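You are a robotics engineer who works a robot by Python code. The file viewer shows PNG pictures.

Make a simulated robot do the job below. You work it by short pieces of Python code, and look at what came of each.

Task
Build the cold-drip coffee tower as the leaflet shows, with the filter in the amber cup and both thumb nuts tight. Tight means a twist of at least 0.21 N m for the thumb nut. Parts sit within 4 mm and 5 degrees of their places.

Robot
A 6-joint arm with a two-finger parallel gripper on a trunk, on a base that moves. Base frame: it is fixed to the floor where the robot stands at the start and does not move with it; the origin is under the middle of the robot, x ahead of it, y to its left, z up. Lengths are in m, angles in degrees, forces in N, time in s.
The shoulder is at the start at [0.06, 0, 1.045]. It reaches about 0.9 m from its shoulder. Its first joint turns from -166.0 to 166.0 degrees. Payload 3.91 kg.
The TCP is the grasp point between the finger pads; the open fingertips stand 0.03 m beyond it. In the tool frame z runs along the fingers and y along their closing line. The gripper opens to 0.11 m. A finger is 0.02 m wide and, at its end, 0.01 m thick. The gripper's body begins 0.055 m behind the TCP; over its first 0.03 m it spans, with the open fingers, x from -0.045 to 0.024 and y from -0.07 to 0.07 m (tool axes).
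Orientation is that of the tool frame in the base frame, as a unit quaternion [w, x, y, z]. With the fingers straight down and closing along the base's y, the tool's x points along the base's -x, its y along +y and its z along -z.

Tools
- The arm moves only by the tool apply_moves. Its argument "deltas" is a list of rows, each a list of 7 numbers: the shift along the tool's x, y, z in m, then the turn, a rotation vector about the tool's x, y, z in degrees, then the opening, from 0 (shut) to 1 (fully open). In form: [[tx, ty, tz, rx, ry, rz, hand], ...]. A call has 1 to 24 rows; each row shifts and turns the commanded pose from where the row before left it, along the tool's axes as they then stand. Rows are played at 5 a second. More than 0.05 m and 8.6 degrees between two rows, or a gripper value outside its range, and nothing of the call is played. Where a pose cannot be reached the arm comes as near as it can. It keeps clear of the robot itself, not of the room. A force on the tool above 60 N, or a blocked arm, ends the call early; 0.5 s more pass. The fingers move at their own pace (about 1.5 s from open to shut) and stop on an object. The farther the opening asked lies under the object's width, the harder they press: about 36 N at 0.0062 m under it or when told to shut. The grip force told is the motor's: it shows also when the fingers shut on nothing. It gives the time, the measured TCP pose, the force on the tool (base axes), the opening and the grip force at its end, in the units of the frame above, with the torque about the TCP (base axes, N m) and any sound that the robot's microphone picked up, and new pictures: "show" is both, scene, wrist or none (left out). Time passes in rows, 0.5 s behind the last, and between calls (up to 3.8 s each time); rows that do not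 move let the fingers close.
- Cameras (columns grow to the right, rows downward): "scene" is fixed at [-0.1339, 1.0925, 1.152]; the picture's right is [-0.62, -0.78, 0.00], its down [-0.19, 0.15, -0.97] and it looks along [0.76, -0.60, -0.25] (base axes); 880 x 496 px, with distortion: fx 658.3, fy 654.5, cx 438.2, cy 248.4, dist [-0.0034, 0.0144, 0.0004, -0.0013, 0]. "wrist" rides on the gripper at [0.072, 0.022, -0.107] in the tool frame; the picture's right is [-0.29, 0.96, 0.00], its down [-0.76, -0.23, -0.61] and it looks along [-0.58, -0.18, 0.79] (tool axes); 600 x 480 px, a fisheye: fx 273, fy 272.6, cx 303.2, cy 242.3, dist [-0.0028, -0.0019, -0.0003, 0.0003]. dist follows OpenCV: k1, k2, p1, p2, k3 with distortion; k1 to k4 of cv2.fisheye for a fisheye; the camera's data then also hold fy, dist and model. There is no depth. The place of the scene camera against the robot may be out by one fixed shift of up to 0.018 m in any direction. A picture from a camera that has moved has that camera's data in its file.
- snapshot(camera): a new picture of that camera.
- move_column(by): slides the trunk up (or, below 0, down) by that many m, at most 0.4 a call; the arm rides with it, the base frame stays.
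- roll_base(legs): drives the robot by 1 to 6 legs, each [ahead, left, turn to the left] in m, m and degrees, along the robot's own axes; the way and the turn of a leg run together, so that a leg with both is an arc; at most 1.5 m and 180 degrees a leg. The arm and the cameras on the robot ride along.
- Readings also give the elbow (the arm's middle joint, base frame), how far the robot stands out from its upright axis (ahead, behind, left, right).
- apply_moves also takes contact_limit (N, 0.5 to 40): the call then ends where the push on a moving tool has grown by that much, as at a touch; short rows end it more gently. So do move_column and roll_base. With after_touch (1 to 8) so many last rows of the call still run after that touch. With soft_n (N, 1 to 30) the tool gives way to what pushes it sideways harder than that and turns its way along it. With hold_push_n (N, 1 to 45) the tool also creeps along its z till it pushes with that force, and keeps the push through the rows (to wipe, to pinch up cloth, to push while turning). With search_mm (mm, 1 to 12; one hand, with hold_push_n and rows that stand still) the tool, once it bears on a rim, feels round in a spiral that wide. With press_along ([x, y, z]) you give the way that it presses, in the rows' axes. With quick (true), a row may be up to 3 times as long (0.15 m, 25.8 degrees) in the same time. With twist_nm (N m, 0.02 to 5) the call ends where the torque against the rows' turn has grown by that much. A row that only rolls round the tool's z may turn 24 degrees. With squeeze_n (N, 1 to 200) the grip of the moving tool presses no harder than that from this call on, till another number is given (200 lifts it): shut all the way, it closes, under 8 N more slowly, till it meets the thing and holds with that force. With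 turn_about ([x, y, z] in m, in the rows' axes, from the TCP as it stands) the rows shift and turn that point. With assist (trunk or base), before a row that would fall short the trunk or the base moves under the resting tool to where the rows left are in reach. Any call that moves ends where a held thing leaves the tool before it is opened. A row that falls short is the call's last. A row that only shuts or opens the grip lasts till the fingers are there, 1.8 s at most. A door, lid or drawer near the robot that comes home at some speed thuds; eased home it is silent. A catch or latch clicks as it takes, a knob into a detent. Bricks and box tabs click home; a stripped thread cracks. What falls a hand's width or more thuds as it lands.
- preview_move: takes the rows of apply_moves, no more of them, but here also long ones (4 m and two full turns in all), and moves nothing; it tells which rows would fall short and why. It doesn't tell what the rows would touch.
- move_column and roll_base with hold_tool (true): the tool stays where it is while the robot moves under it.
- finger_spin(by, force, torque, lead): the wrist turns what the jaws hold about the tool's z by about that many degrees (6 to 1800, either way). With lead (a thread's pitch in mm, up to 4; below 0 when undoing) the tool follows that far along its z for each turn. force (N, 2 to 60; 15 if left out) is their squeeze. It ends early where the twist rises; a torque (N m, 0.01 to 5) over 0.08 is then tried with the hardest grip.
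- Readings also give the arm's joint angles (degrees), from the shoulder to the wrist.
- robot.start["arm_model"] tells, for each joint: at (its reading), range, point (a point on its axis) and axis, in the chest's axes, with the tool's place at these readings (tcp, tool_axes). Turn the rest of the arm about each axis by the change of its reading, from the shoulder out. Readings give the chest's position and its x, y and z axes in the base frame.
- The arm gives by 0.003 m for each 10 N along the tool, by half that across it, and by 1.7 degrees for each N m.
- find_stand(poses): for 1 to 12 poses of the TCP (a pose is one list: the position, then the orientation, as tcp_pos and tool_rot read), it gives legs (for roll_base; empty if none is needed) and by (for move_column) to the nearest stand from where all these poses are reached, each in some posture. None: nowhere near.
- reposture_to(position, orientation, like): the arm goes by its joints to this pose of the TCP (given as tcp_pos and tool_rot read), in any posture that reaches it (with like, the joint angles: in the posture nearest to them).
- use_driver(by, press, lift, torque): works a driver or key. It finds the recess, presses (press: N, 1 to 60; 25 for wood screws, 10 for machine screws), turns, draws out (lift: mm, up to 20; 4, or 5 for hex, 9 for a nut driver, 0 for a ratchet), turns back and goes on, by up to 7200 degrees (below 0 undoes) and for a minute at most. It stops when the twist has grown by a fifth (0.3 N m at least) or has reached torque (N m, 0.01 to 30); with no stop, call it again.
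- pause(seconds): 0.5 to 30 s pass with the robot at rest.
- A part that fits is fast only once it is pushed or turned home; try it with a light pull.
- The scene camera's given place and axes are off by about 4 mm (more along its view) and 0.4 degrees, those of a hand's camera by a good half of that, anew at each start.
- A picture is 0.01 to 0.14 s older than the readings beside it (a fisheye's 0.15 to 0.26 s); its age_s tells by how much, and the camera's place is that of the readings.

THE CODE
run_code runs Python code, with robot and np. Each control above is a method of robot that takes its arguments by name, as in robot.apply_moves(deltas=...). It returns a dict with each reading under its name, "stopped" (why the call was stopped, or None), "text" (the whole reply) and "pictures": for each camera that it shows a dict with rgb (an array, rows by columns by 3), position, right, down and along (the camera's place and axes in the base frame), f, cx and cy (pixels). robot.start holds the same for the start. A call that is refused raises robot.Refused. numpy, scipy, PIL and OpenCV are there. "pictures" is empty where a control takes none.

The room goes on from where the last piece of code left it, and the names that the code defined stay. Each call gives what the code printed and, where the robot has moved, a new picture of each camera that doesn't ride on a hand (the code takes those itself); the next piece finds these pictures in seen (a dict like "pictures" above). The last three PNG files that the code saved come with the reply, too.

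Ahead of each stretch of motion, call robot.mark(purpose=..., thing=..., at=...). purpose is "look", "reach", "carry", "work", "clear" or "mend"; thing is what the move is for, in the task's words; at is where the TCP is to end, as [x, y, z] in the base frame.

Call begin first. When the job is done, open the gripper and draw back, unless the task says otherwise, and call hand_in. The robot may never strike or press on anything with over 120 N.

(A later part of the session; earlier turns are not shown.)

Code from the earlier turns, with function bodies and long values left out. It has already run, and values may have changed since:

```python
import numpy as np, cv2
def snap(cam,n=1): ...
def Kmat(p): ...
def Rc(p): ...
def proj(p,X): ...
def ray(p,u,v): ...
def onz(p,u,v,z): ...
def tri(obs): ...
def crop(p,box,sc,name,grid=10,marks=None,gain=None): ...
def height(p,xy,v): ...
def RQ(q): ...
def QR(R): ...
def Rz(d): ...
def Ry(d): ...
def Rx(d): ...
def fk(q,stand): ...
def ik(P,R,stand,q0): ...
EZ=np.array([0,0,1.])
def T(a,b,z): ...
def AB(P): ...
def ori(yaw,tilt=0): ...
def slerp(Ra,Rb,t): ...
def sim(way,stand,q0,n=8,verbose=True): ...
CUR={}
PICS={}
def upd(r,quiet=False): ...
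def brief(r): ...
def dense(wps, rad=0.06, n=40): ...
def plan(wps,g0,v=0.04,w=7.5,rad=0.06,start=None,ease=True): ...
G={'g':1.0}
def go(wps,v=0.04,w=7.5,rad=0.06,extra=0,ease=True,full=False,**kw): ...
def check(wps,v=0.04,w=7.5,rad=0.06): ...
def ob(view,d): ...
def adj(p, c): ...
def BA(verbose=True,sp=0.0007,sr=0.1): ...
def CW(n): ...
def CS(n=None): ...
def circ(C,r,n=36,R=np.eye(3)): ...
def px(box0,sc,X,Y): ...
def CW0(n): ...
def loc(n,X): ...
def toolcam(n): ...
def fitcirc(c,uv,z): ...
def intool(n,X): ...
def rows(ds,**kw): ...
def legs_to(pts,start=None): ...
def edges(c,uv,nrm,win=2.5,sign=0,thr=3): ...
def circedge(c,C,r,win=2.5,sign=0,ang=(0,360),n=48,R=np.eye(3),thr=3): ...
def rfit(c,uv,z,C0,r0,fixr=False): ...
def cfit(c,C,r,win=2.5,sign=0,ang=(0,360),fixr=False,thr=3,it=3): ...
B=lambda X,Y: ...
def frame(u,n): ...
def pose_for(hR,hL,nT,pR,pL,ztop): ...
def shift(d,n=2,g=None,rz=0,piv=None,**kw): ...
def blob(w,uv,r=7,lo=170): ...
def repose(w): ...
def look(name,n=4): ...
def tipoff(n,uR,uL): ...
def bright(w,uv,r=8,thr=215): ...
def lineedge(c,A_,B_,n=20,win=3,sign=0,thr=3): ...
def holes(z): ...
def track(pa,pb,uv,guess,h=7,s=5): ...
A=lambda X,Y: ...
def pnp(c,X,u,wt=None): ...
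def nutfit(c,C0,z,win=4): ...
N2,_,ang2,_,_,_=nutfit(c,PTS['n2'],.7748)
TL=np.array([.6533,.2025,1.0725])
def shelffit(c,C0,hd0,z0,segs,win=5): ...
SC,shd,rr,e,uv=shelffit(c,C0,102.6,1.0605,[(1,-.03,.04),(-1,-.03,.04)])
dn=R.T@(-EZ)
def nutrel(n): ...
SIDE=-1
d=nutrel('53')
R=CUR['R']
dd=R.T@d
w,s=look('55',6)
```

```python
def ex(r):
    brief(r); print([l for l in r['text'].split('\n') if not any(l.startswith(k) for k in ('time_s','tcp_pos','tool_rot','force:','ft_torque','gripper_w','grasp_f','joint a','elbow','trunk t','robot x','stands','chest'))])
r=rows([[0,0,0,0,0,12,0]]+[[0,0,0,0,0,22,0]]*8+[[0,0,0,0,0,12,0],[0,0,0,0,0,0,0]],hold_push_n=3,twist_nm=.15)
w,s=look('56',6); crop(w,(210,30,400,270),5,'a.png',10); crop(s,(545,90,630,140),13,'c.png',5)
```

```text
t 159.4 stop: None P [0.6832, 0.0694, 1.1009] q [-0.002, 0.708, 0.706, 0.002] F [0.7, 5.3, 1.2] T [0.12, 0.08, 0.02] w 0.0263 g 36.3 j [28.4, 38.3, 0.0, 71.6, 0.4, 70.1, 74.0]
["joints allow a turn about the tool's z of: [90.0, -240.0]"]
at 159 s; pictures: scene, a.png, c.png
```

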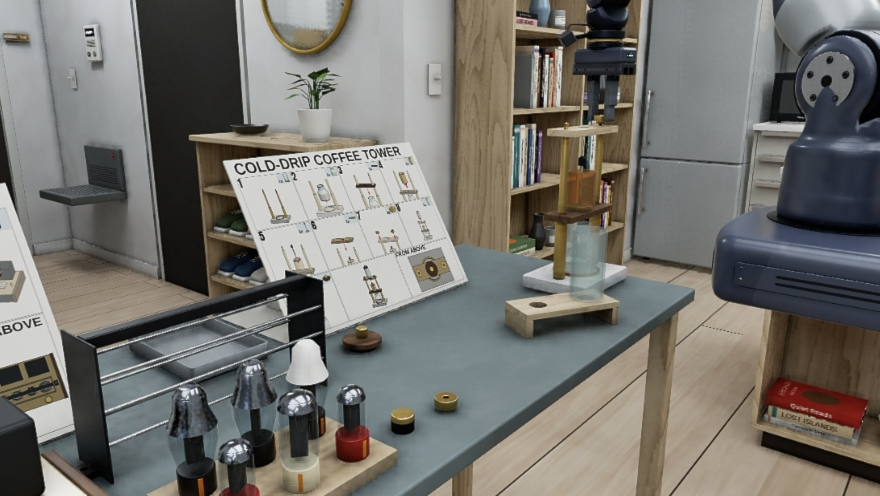

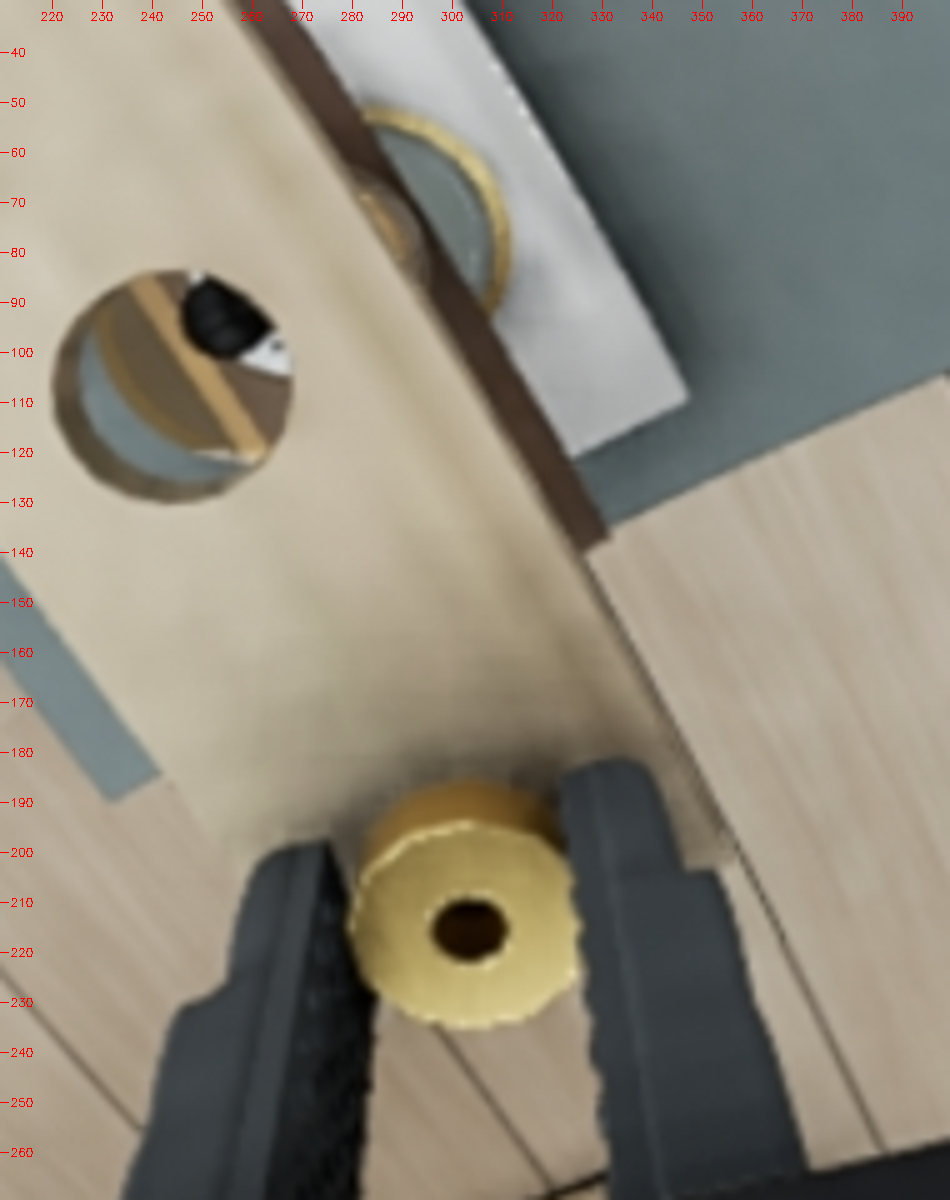

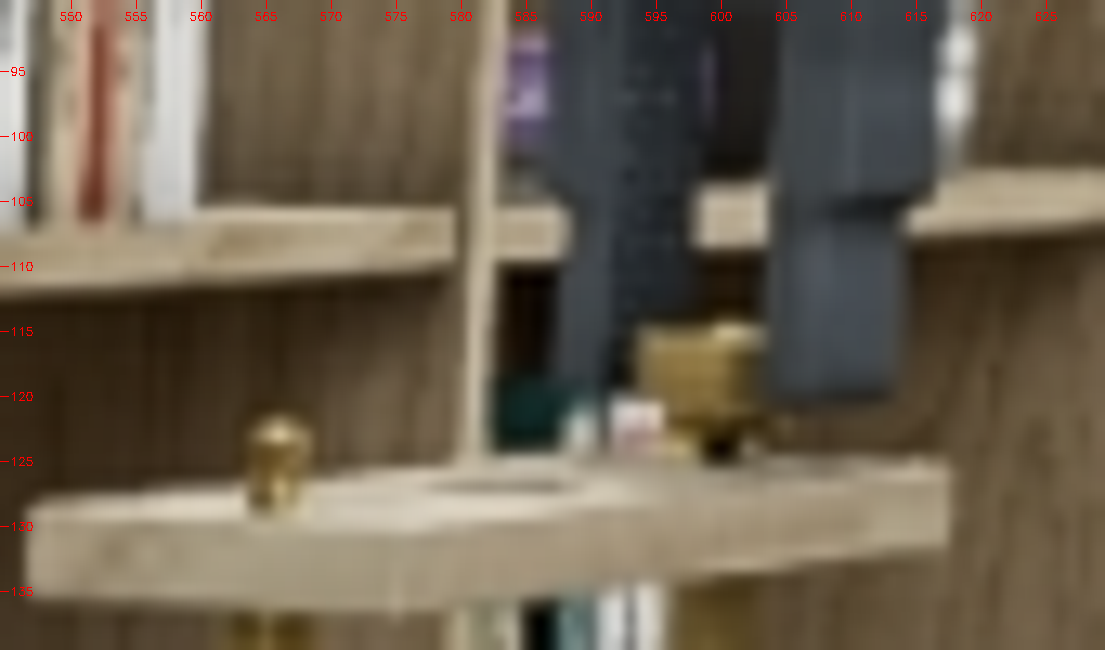

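```python
R=CUR['R']; d=R.T@np.array([.0001,.0006,0])
rows([[*d,0,0,0,0],[0,0,0,0,0,0,0],[0,0,0,0,0,0,0]])
r=upd(robot.finger_spin(by=900,force=15,torque=.28,lead=1.25),True); ex(r); G['g']=r['gripper_width']/.11
w,s=look('57',6); crop(w,(210,30,400,270),5,'a.png',10); crop(s,(545,90,630,140),13,'c.png',5)
```

```text
t 160.0 stop: None P [0.6832, 0.0694, 1.1009] q [-0.002, 0.709, 0.706, 0.003] F [0.4, 5.4, 4.0] T [0.17, 0.04, 0.04] w 0.0263 g 35.4 j [28.4, 38.3, 0.0, 71.6, 0.4, 70.1, 74.1]
['mean force: [0.6, 5.61, 3.96]', "joints allow a turn about the tool's z of: [90.0, -240.0]"]
t 216.2 stop: None P [0.6839, 0.0681, 1.0966] q [-0.006, 0.712, 0.702, 0.001] F [-0.9, 0.5, 0.5] T [-0.01, 0.01, 0.02] w 0.0415 g 0.0 j [28.5, 38.9, 0.0, 71.3, 0.5, 70.3, 74.5]
['mean force: [0.17, 0.05, -0.09]', 'fingers rolled: 900.0', 'strokes: 6']
at 216 s; pictures: scene, a.png, c.png
```

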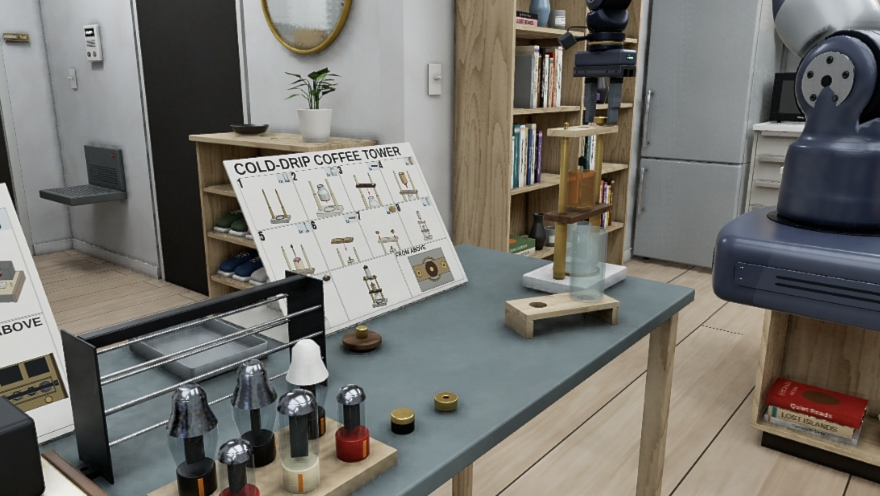

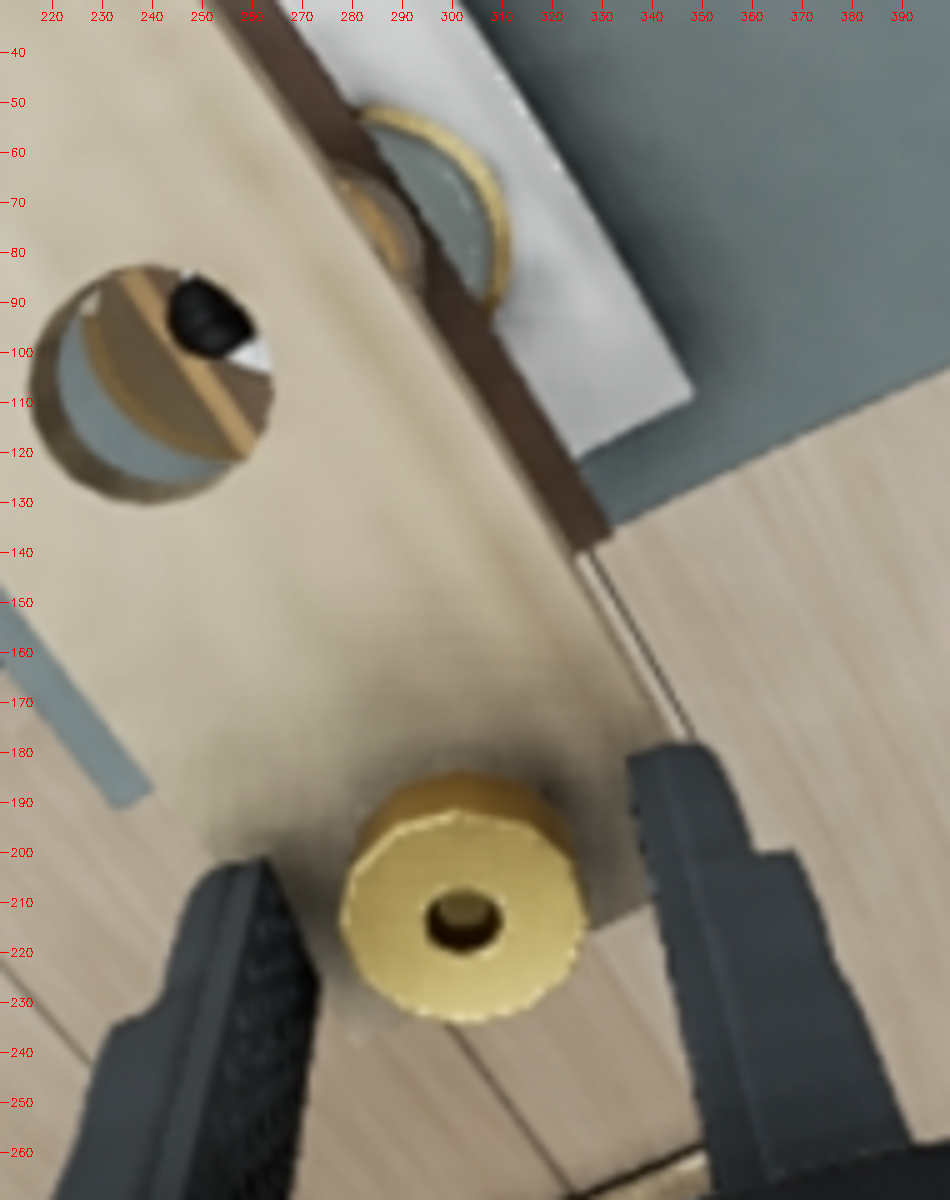

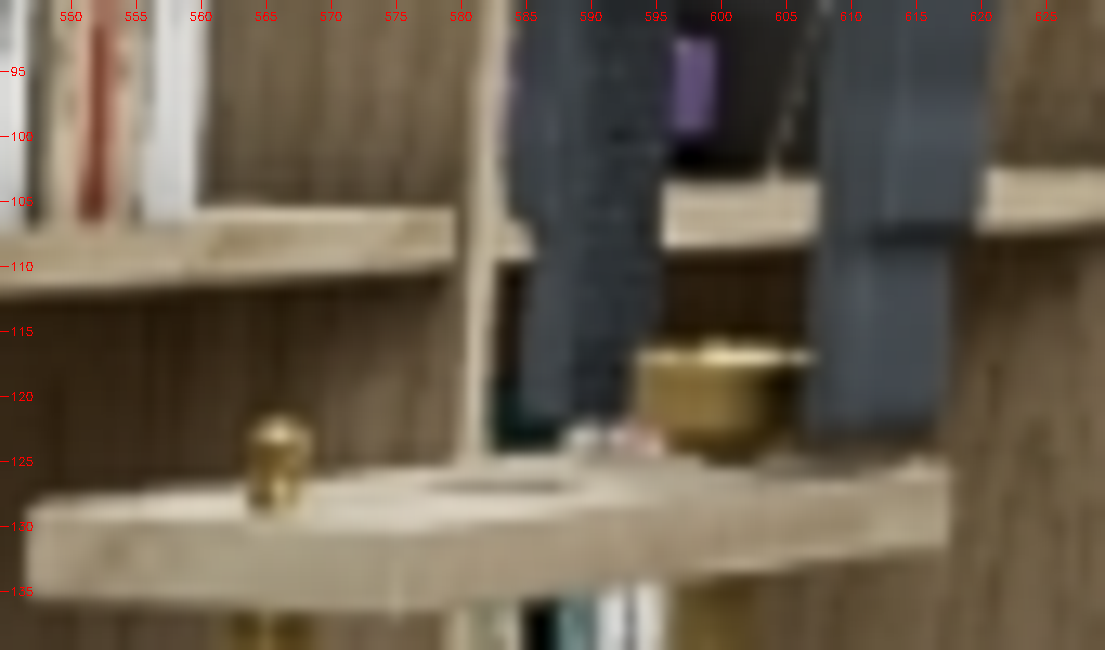

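```python
r=upd(robot.finger_spin(by=720,force=15,torque=.28,lead=1.25),True); print(r['text']); G['g']=r['gripper_width']/.11
w,s=look('58',6); crop(w,(210,30,400,270),5,'a.png',10); crop(s,(545,90,630,140),13,'c.png',5)
```

```text
time_s: 250.7
tcp_pos: [0.6838, 0.0687, 1.0954]
tool_rot: [-0.001, 0.906, 0.423, -0.001]
force: [0.3, 0.3, 0.0]
mean force: [-0.13, -0.22, -0.1]
ft_torque: [0.0, 0.01, 0.02]
gripper_width: 0.0414
grasp_force: 0.0
joint angles: [28.3, 38.8, 0.0, 71.9, 0.0, 69.5, 113.9]
elbow: [0.3905, 0.1511, 1.4463]
trunk travel left (down, up): [-0.585, 0.005]
robot x, y, heading: [0.138, 0.1918, 12.2]
stands out: [0.604, 0.296, 0.296, 0.3]
chest position: [0.1371, 0.1953, 1.1434]
chest axes: [[0.9769, 0.2137, -0.0008], [-0.2137, 0.9769, 0.0001], [0.0008, 0.0001, 1.0]]
fingers rolled: 397.0
strokes: 4
stopped: the twist at the wrist rose to the torque asked for
at 251 s; pictures: scene, a.png, c.png
```

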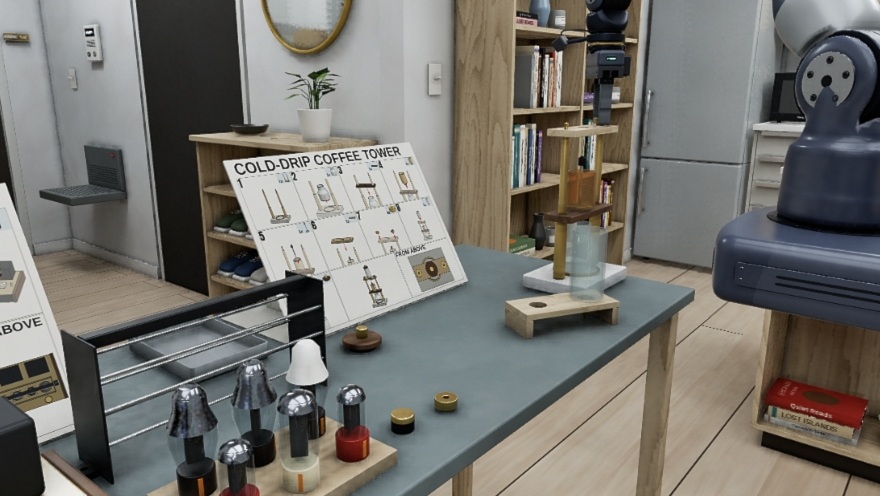

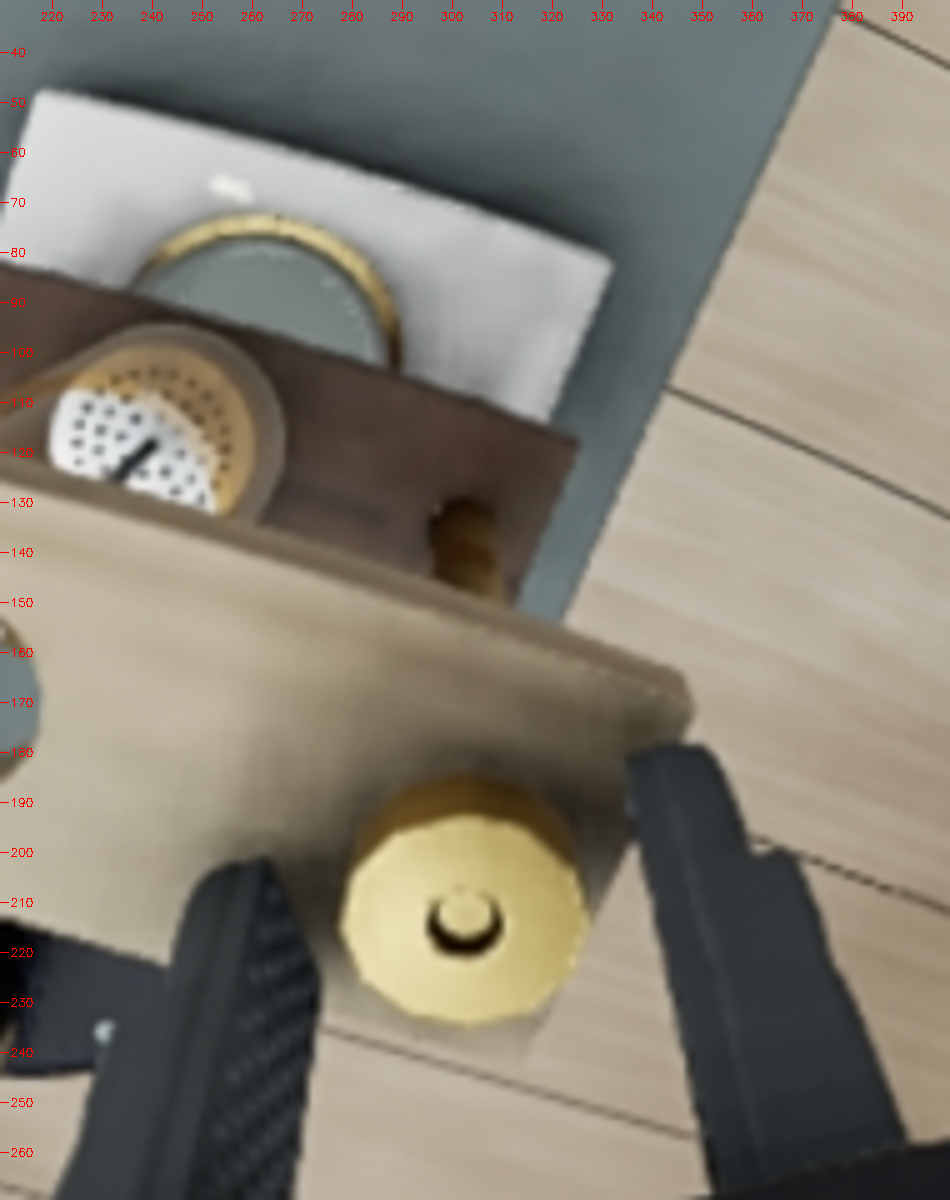

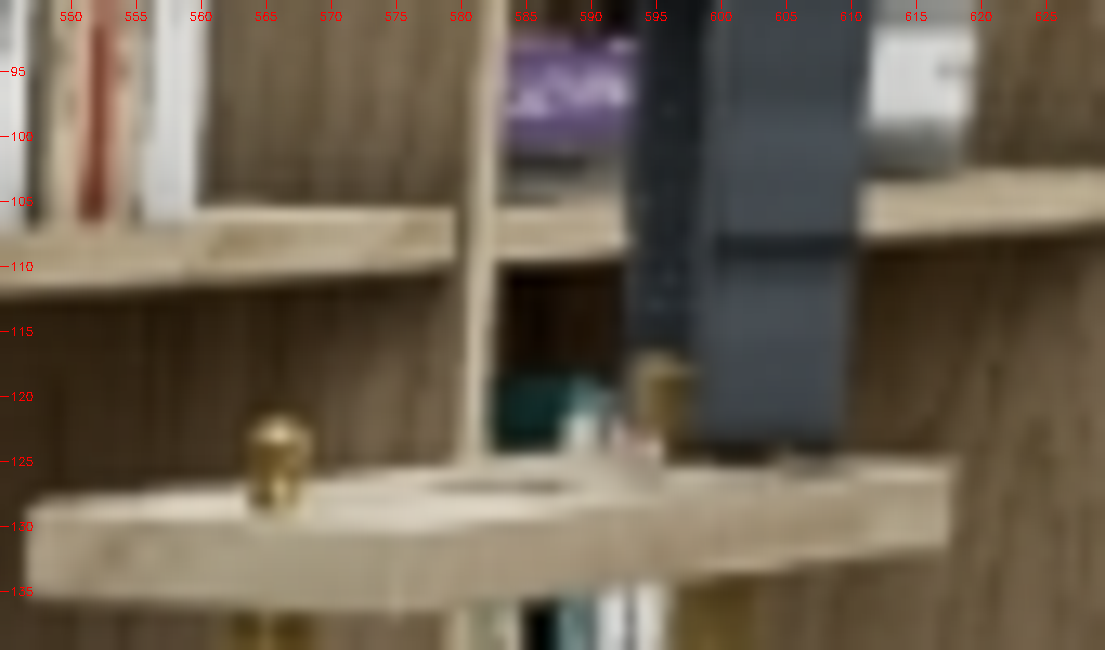

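```python
robot.mark(purpose='clear',thing='thumb nut',at=[.684,.069,1.145])
P=CUR['P'].copy(); R=CUR['R'].copy(); Rn=ori(6.5); g=G['g']
go([(P+[0,0,.05],R,g)],v=.03)
look('59'); crop(PICS['59'][1],(545,90,630,140),13,'c.png',5)
robot.mark(purpose='reach',thing='thumb nut',at=[.4326,.6455,.7935])
wps=[(T(.12,.33,1.14),ori(-70),.4),(np.array([N2[0]+.005,N2[1]-.02,.97]),ori(0),.4),(np.array([N2[0],N2[1]+.001,.835]),Rn,.38)]
poses,qs=check(wps,v=.045,rad=.12)
go(wps,v=.045,rad=.12,extra=2)
w,s=look('60'); c=CW0('60'); f=nutfit(c,N2,.7748,win=6); print(CUR['P'],f)
crop(w,(240,110,380,250),8,'a.png',10,marks=proj(c,circ(f[0],.0134,24)))
```

```text
t 251.9 stop: None P [0.6817, 0.0674, 1.144] q [0.0, 0.906, 0.423, 0.0] F [-0.4, -0.2, 0.0] T [-0.03, 0.0, -0.01] w 0.0414 g 0.1 j [28.4, 35.7, 0.0, 67.7, 0.0, 76.6, 113.8]
["joints allow a turn about the tool's z of: [50.0, -280.0]"]
rows 22 err 0.0 qmin [-49.  18.  68.  -0.  38.  55.] qmax [ 28.  65.  99.   0.  77. 114.] step [5. 6. 5. 0. 4. 4.]
every row is in reach
t 257.4 stop: None P [0.4346, 0.6481, 0.8345] q [0.001, -0.055, 0.999, -0.001] F [0.5, 0.1, 0.6] T [0.02, -0.01, 0.01] w 0.0417 g 0.0 j [-49.2, 65.3, 0.0, 76.8, -0.3, 37.7, 55.6]
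['mean force: [0.23, 0.12, -0.07]', "joints allow a turn about the tool's z of: [110.0, -220.0]"]
[0.43451813 0.64854381 0.83409636] (array([0.43273787, 0.64567332, 0.7748    ]), np.float64(0.013476011040824805), np.float64(6.2355407660762046), np.float64(0.13872236130689064), array([0.43281045, 0.6456214 , 0.7748    ]), np.float64(0.0039887616172860135))
at 257 s; pictures: scene, c.png, a.png
```

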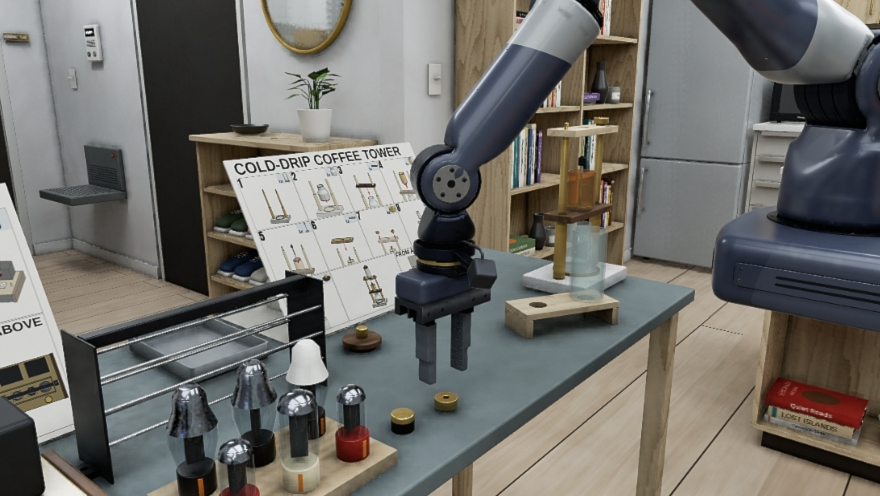

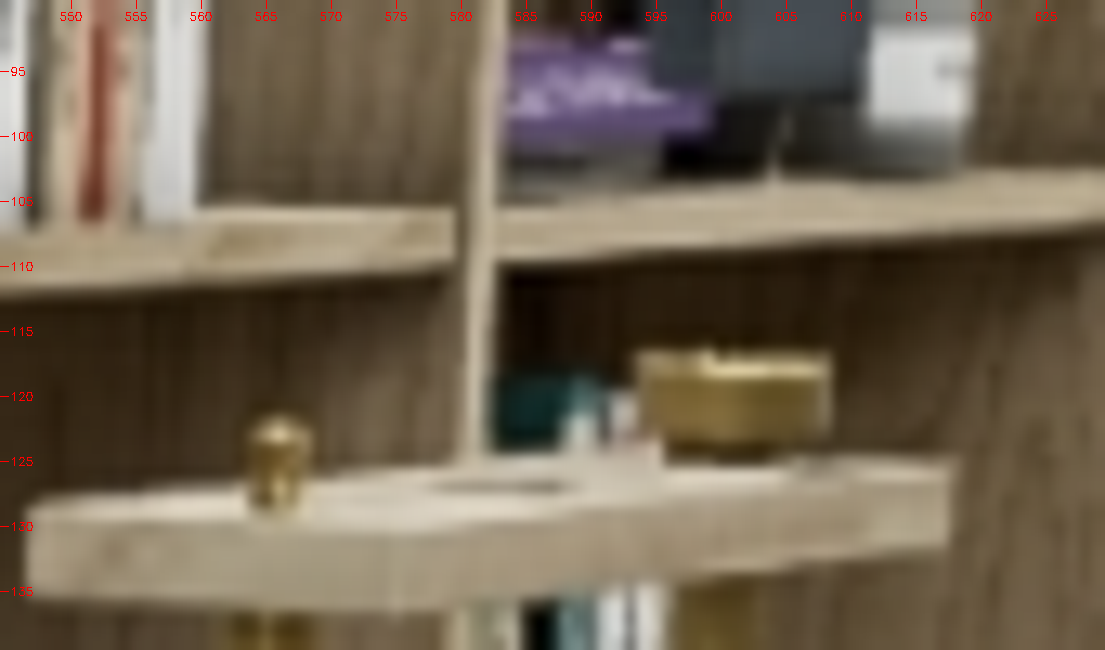

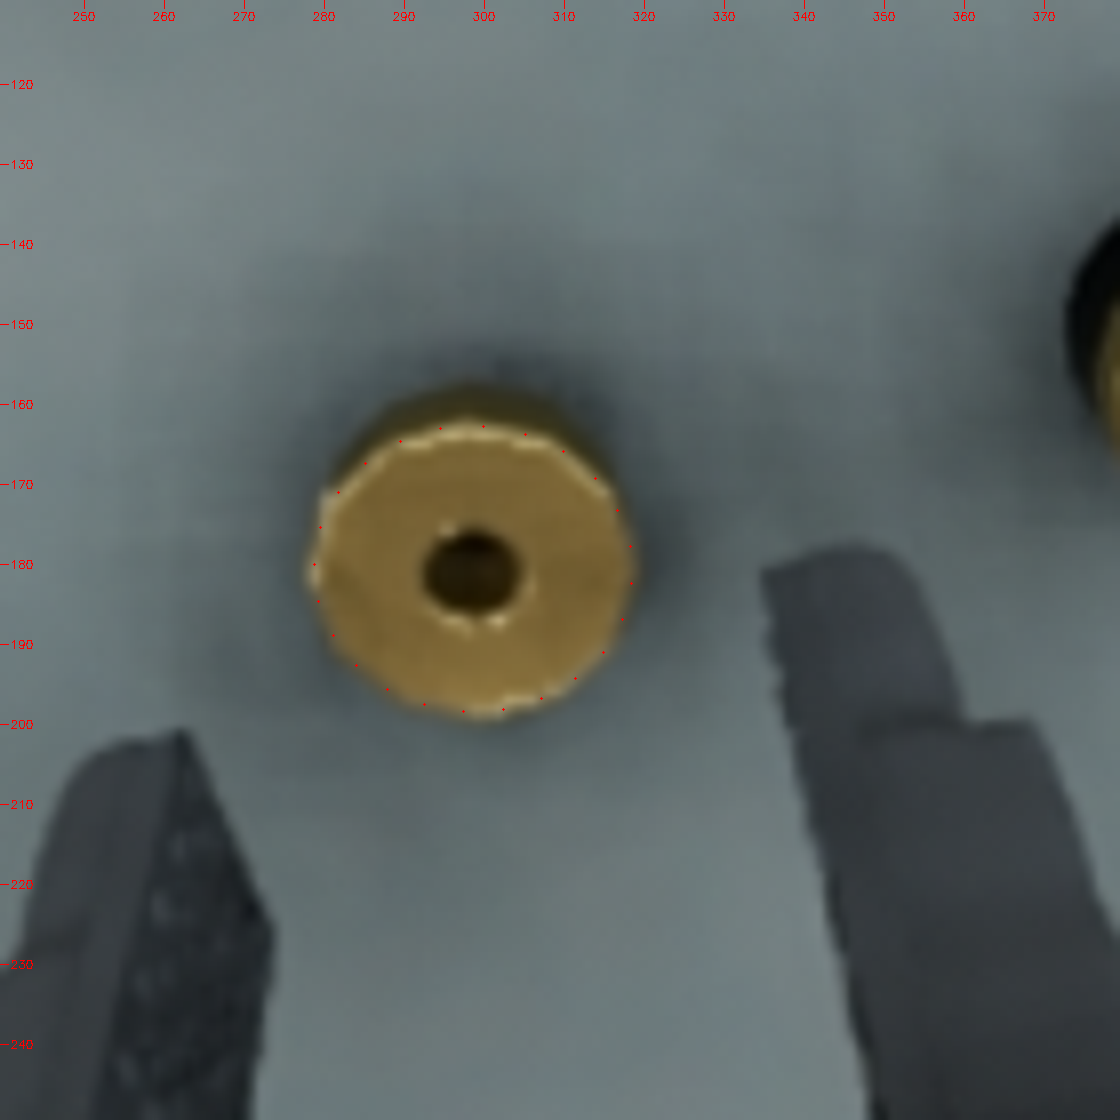

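```python
N2=f[0]
go([(np.array([N2[0],N2[1],.7933]),Rn,.34)],v=.02,extra=2)
w,s=look('61'); c=CW0('61'); f=nutfit(c,N2,.7748,win=6); o_=c['R'].T@(f[0]-c['P']); print(f,o_,proj(c,f[0]))
crop(w,(240,150,380,290),7,'a.png',10)
```

```text
t 258.9 stop: None P [0.4329, 0.6448, 0.7939] q [-0.001, -0.058, 0.998, 0.0] F [0.0, -0.5, -0.6] T [-0.02, -0.02, 0.03] w 0.038 g 0.2 j [-48.9, 70.4, 0.0, 75.3, 0.1, 34.3, 54.5]
['mean force: [-0.01, 0.38, 0.02]', "joints allow a turn about the tool's z of: [110.0, -220.0]"]
(array([0.43127565, 0.64681596, 0.7748    ]), np.float64(0.0134206566190107), np.float64(6.055433834386439), np.float64(0.06523379544226202), array([0.43127069, 0.6467715 , 0.7748    ]), np.float64(0.0040730754590169544)) [0.00187748 0.00224238 0.01974536] [[306.22938238 209.6409528 ]]
at 259 s; pictures: scene, a.png
```

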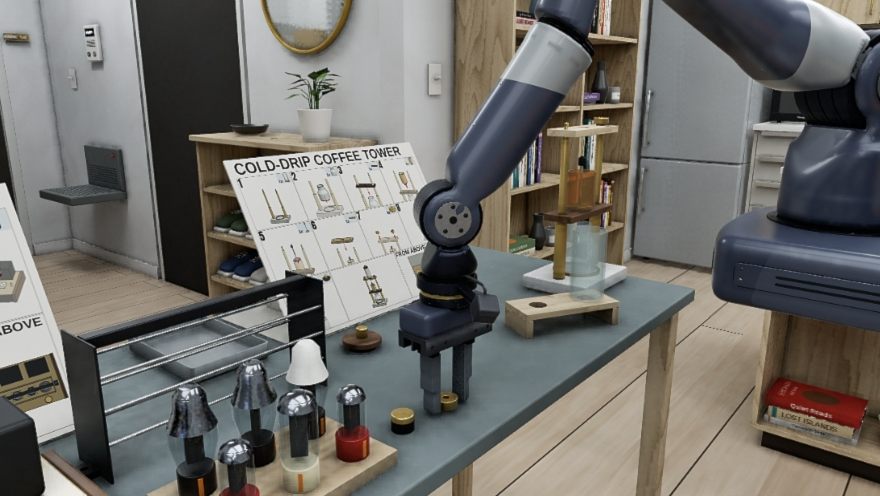

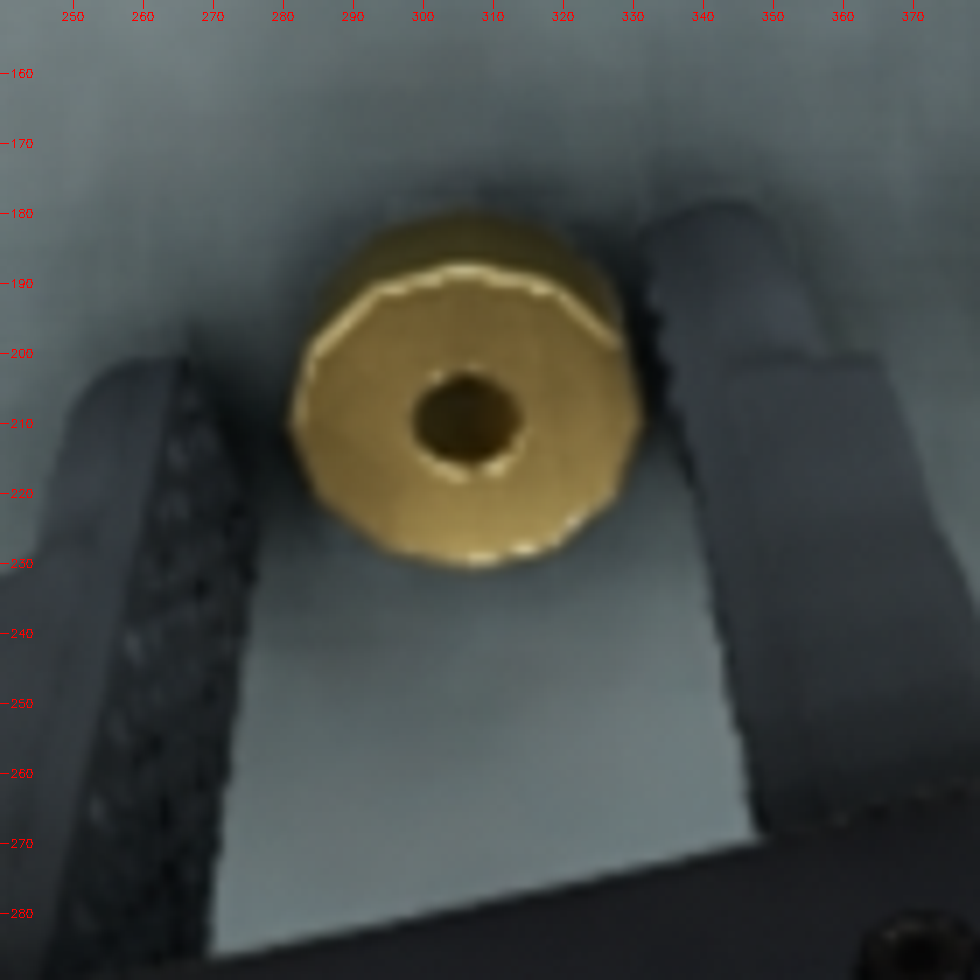

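```python
rows([[.0018,.0018,.0007,0,0,0,.30],[0,0,0,0,0,0,.30],[0,0,0,0,0,0,.30]])
w,s=look('62'); c=CW0('62'); f=nutfit(c,f[0],.7748,win=5); o_=c['R'].T@(f[0]-c['P']); print(f,o_,proj(c,f[0]))
if abs(o_[0])<.0007:
    rows([[0,0,0,0,0,0,0]],squeeze_n=200)
    w,s=look('63'); c=CW0('63'); f=nutfit(c,f[0],.7748,win=4); nT_=c['R'].T@(f[0]-c['P']); print(f,nT_,proj(c,f[0]))
crop(w,(240,150,380,290),7,'a.png',10)
```

```text
t 259.9 stop: None P [0.4329, 0.6473, 0.7938] q [0.001, -0.059, 0.998, 0.001] F [0.0, -0.2, 0.0] T [-0.02, 0.02, 0.02] w 0.0331 g 0.0 j [-49.3, 70.5, 0.0, 75.4, -0.1, 33.8, 55.0]
['mean force: [0.13, 0.27, -0.22]', "joints allow a turn about the tool's z of: [110.0, -220.0]"]
(array([0.43177467, 0.64698021, 0.7748    ]), np.float64(0.013459956488161362), np.float64(5.77991826414351), np.float64(0.09896149462378534), array([0.43187898, 0.64694835, 0.7748    ]), np.float64(0.004104403166625563)) [-0.00075971 -0.00078262  0.01928792] [[302.36576476 215.35475628]]
at 260 s; pictures: scene, a.png
```

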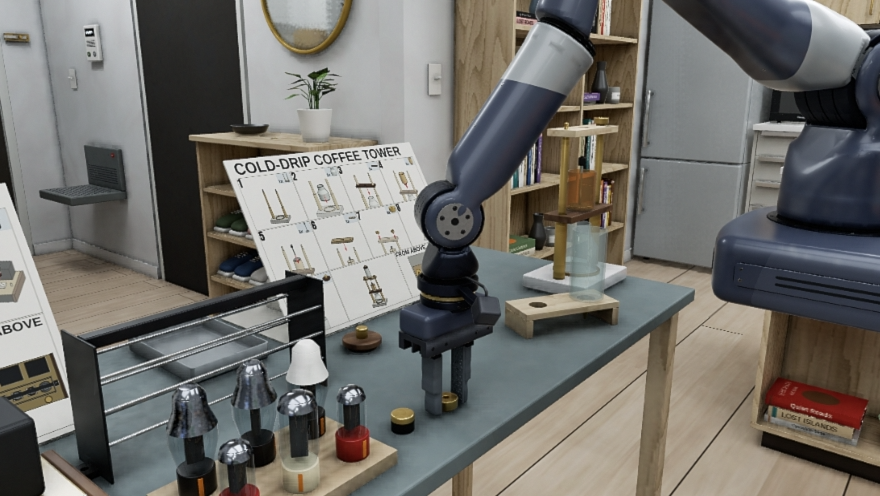

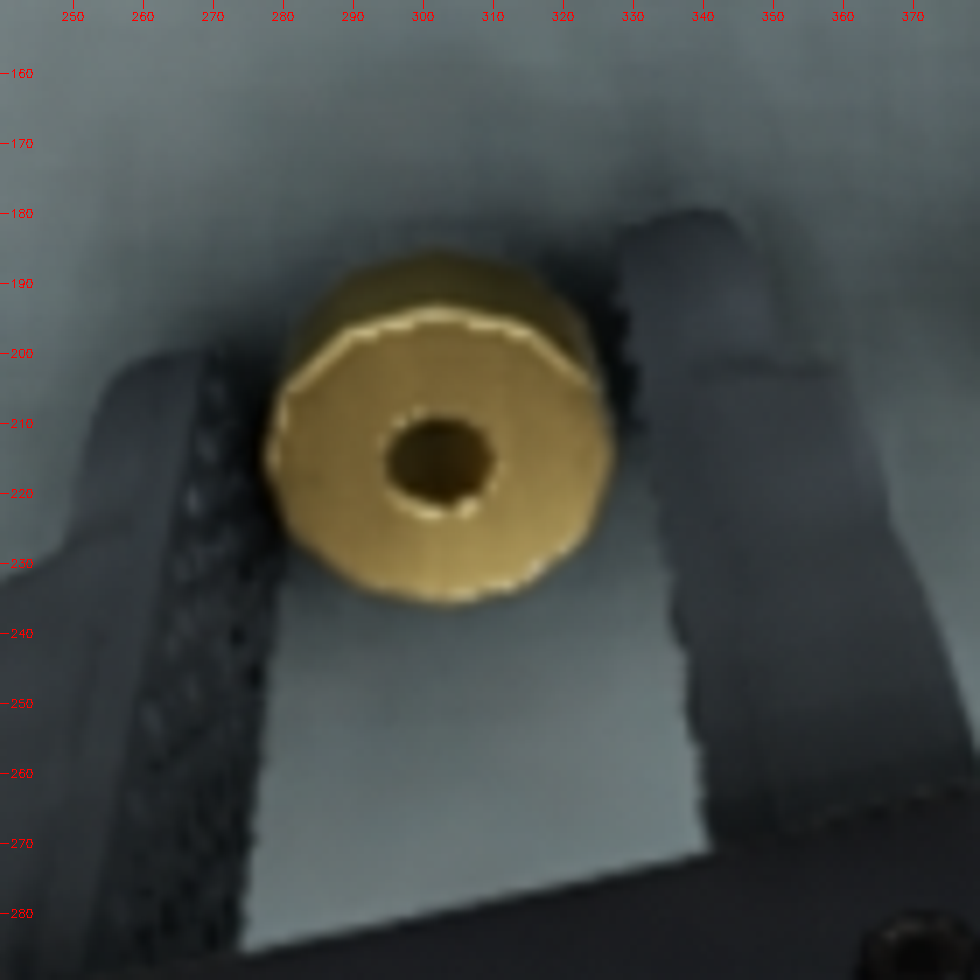

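```python
r=rows([[0,0,0,0,0,0,0]],squeeze_n=200)
print(r['text'])
look('n2g',1)
c=CW0('n2g')
print(f)
```

```text
t 260.5 stop: None P [0.433, 0.6471, 0.7939] q [-0.001, -0.059, 0.998, 0.002] F [-0.9, 0.8, 1.9] T [0.02, 0.06, -0.04] w 0.0262 g 36.1 j [-49.2, 70.5, 0.0, 75.4, 0.4, 33.9, 54.5]
['mean force: [-0.12, -0.07, 0.33]', "joints allow a turn about the tool's z of: [110.0, -220.0]"]
time_s: 260.5
tcp_pos: [0.433, 0.6471, 0.7939]
tool_rot: [-0.001, -0.059, 0.998, 0.002]
force: [-0.9, 0.8, 1.9]
mean force: [-0.12, -0.07, 0.33]
ft_torque: [0.02, 0.06, -0.04]
gripper_width: 0.0262
grasp_force: 36.1
joint angles: [-49.2, 70.5, 0.0, 75.4, 0.4, 33.9, 54.5]
elbow: [0.3492, 0.5004, 1.2969]
joints allow a turn about the tool's z of: [110.0, -220.0]
trunk travel left (down, up): [-0.585, 0.005]
robot x, y, heading: [0.138, 0.1918, 12.2]
stands out: [0.444, 0.296, 0.437, 0.296]
chest position: [0.1373, 0.197, 1.1441]
chest axes: [[0.9769, 0.2137, -0.0006], [-0.2137, 0.9769, -0.0015], [0.0002, 0.0016, 1.0]]
(array([0.43177467, 0.64698021, 0.7748    ]), np.float64(0.013459956488161362), np.float64(5.77991826414351), np.float64(0.09896149462378534), array([0.43187898, 0.64694835, 0.7748    ]), np.float64(0.004104403166625563))
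at 261 s; pictures: scene
```

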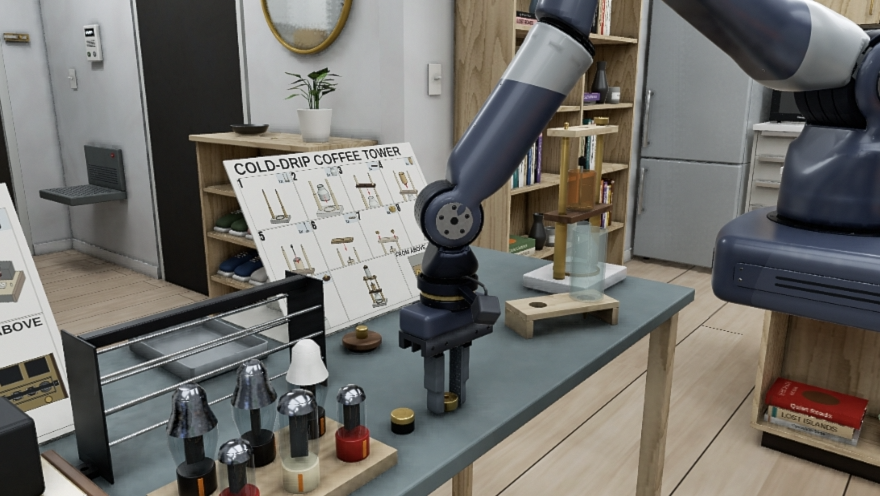

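```python
w,s=look('n2g',6); c=CW0('n2g')
f2=nutfit(c,f[0],0.7748); print(f2)
nT_=c['R'].T@(f2[0]-c['P']); print('nut in tool',nT_.round(4), 'px',proj(c,f2[0]))
crop(w,(230,140,380,290),6,'a.png',10)
print('TL',TL if 'TL' in globals() else None,'SC',SC,'shd',shd,'SIDE',SIDE)
P0=CUR['P'].copy(); R0=CUR['R'].copy()
postL=SC+.0675*Rz(shd)[:,0]; print(postL)
R120=ori(120)
wps=[(P0+[0,0,.12],R0,0),(np.array([.56,.40,1.14]),ori(75),0,.1),(np.array([postL[0],postL[1],1.14]),R120,0,.02),(np.array([postL[0],postL[1],1.132]),R120,0)]
poses,qs=check(wps); print(qs[-1])
for P,R,g in poses: print(P.round(3))
```

```text
(array([0.43164975, 0.64578054, 0.7748    ]), np.float64(0.013341107049047205), np.float64(6.3089584499616205), np.float64(0.11518292409056635), array([0.43173659, 0.64579228, 0.7748    ]), np.float64(0.004022521613197774))
nut in tool [ 0.0002 -0.0001  0.0184] px [[303.07438999 214.43833066]]
TL [0.6533 0.2025 1.0725] SC [0.66957587 0.13262996 1.06394267] shd 102.59954095622113 SIDE -1
[0.65485173 0.19850446 1.06394267]
rows 21 err 0.0 qmin [ -49.   22.   75.   -0.   34. -121.] qmax [14. 71. 93.  0. 72. 55.] step [ 5.  5.  3.  0.  3. 12.]
every row is in reach
[ 1.36861319e+01  2.93700986e+01  7.99282515e+01 -2.96426119e-02
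  7.07212254e+01 -1.21342153e+02]
[0.432 0.646 0.793]
[0.432 0.646 0.806]
[0.432 0.646 0.831]
[0.432 0.645 0.869]
[0.437 0.636 0.905]
[0.446 0.618 0.937]
[0.459 0.593 0.962]
[0.473 0.567 0.986]
[0.486 0.542 1.009]
[0.499 0.516 1.033]
[0.513 0.491 1.056]
[0.526 0.465 1.08 ]
[0.54  0.439 1.101]
[0.554 0.411 1.117]
[0.568 0.382 1.129]
[0.582 0.353 1.136]
[0.597 0.322 1.14 ]
[0.612 0.29  1.14 ]
[0.627 0.258 1.14 ]
[0.642 0.226 1.14 ]
[0.652 0.205 1.139]
[0.655 0.199 1.132]
at 261 s; pictures: scene, a.png
```

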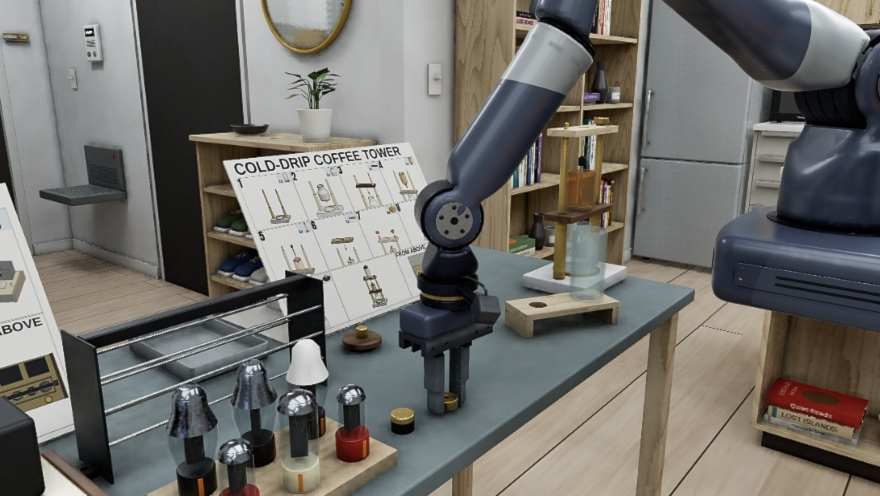

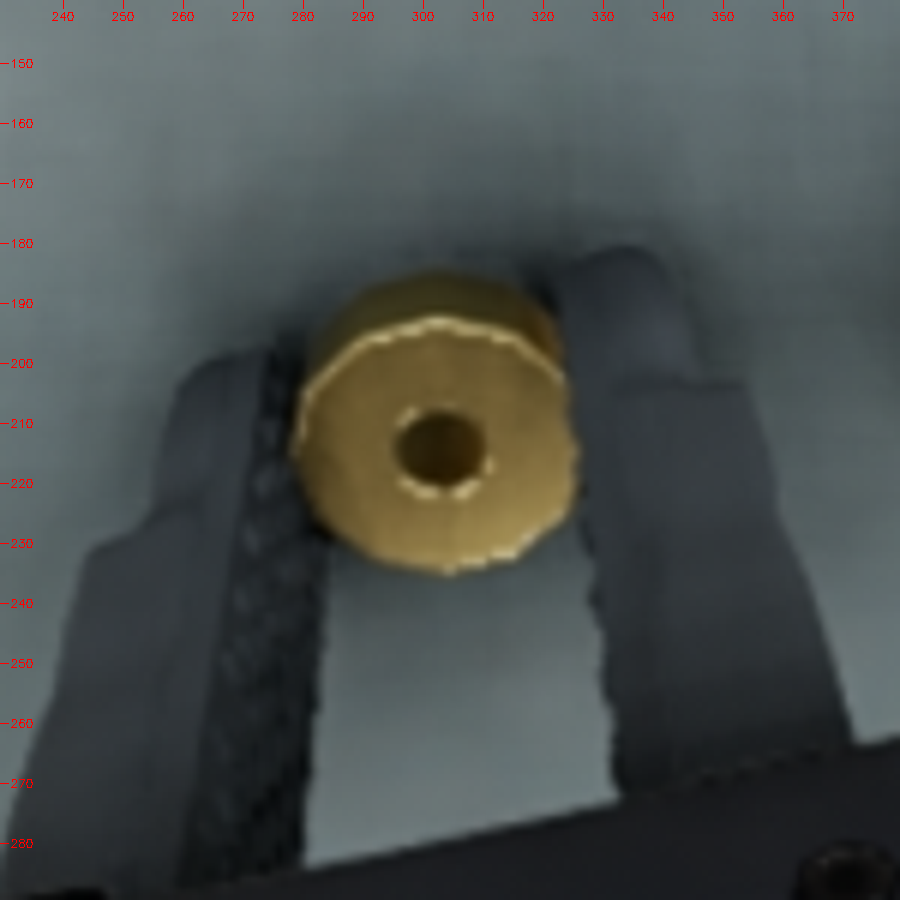

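```python
SIDE=+1
robot.mark(purpose='carry',thing='thumb nut',at=[float(postL[0]),float(postL[1]),1.102])
r=go(wps,extra=2)
w,s=look('n2a',6); c2=CW0('n2a')
print(c2['P'],c2['R'][:,2])
crop(w,(150,0,450,300),3,'a.png',20,marks=proj(c2,circ(SC,.0133)) if True else None)
```

```text
t 265.4 stop: None P [0.6547, 0.1961, 1.1306] q [0.0, 0.866, -0.501, -0.002] F [0.1, -0.5, 0.4] T [-0.03, 0.02, -0.01] w 0.0262 g 35.6 j [13.9, 29.4, 0.0, 79.9, 0.2, 70.7, -121.5]
['mean force: [0.04, -0.25, -0.6]', "joints allow a turn about the tool's z of: [290.0, -50.0]"]
[0.65533523 0.19662895 1.13241623] [-7.70726750e-04  3.51791173e-03 -9.99993515e-01]
at 265 s; pictures: scene, a.png
```

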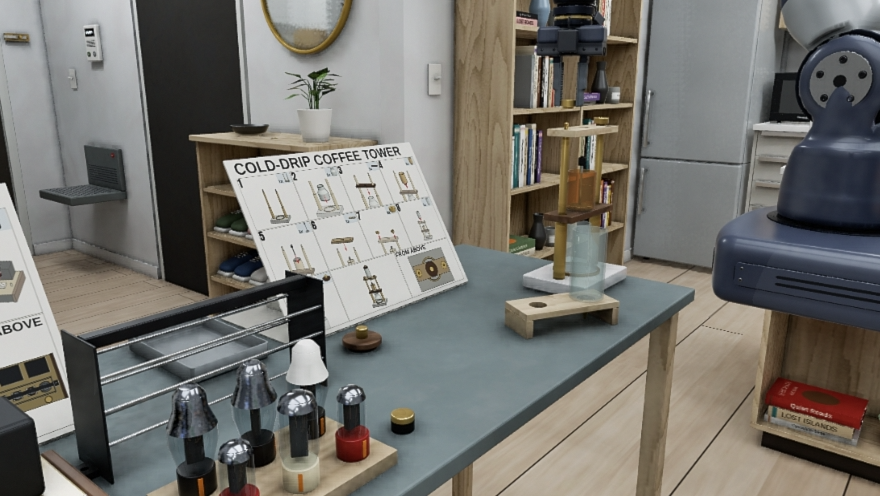

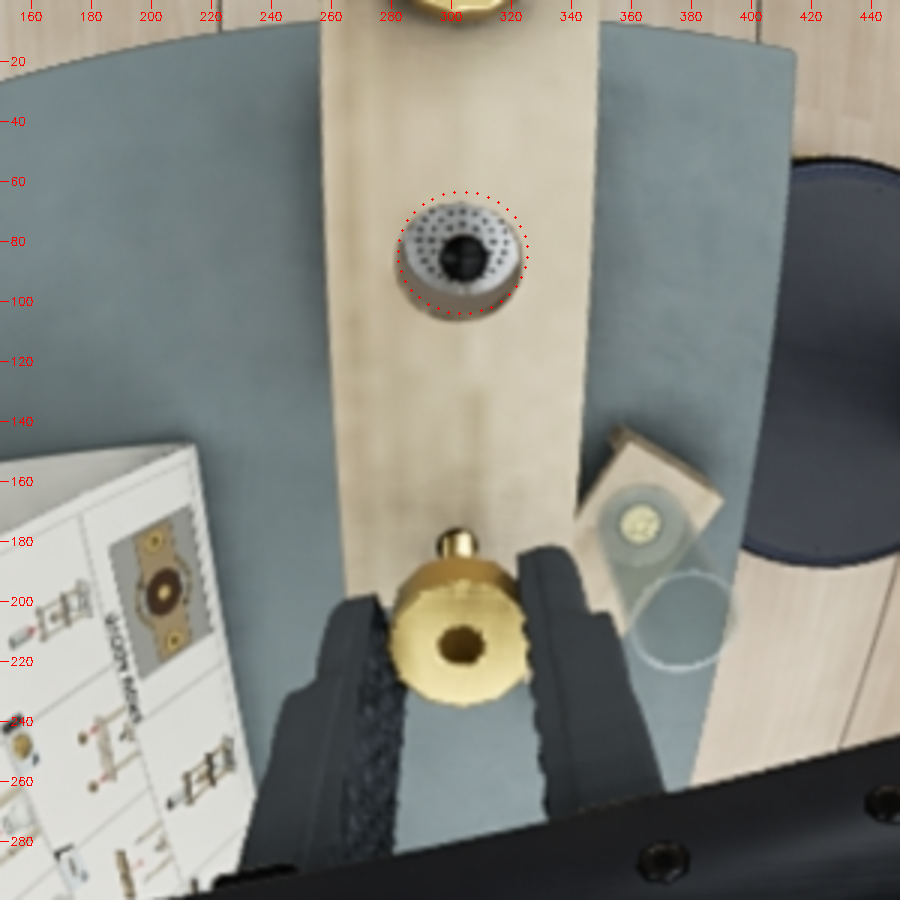

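```python
d=nutrel('n2a')
c2=CW0('n2a')
SC3,shd3,rr,e,uv=shelffit(c2,SC,shd,SC[2]-.001,[(1,-.03,.03),(-1,-.03,.03)],win=6)
print(SC3,shd3,rr,e)
post=SC3+.0675*Rz(shd3)[:,0]
w,s=PICS['n2a']
mk=np.vstack([proj(c2,circ(post,.004)),proj(c2,circ(post+[0,0,.0115],.004))])
crop(w,(270,150,340,240),12,'b.png',10,marks=mk)
print(nutfit(c2,c2['P']+c2['R']@nT_,(c2['P']+c2['R']@nT_)[2]), c2['P']+c2['R']@nT_)
```

```text
n2a shelf [0.67   0.1348 1.0638] 102.65 0.08 post-axis mm [-0.13  3.96] tcp above shelf 0.0687
[0.66995938 0.13481504 1.06375692] 102.645797142587 0.013292566860182297 0.08190518946048914
(array([0.65509177, 0.1968006 , 1.11405642]), np.float64(0.012886787509810885), np.float64(28.52142501031757), np.float64(0.14867625305337723), array([0.65529614, 0.19670738, 1.11405642]), np.float64(0.0041741737749486025)) [0.65550718 0.1965176  1.11405642]
at 265 s; pictures: a.png, c.png, b.png
```

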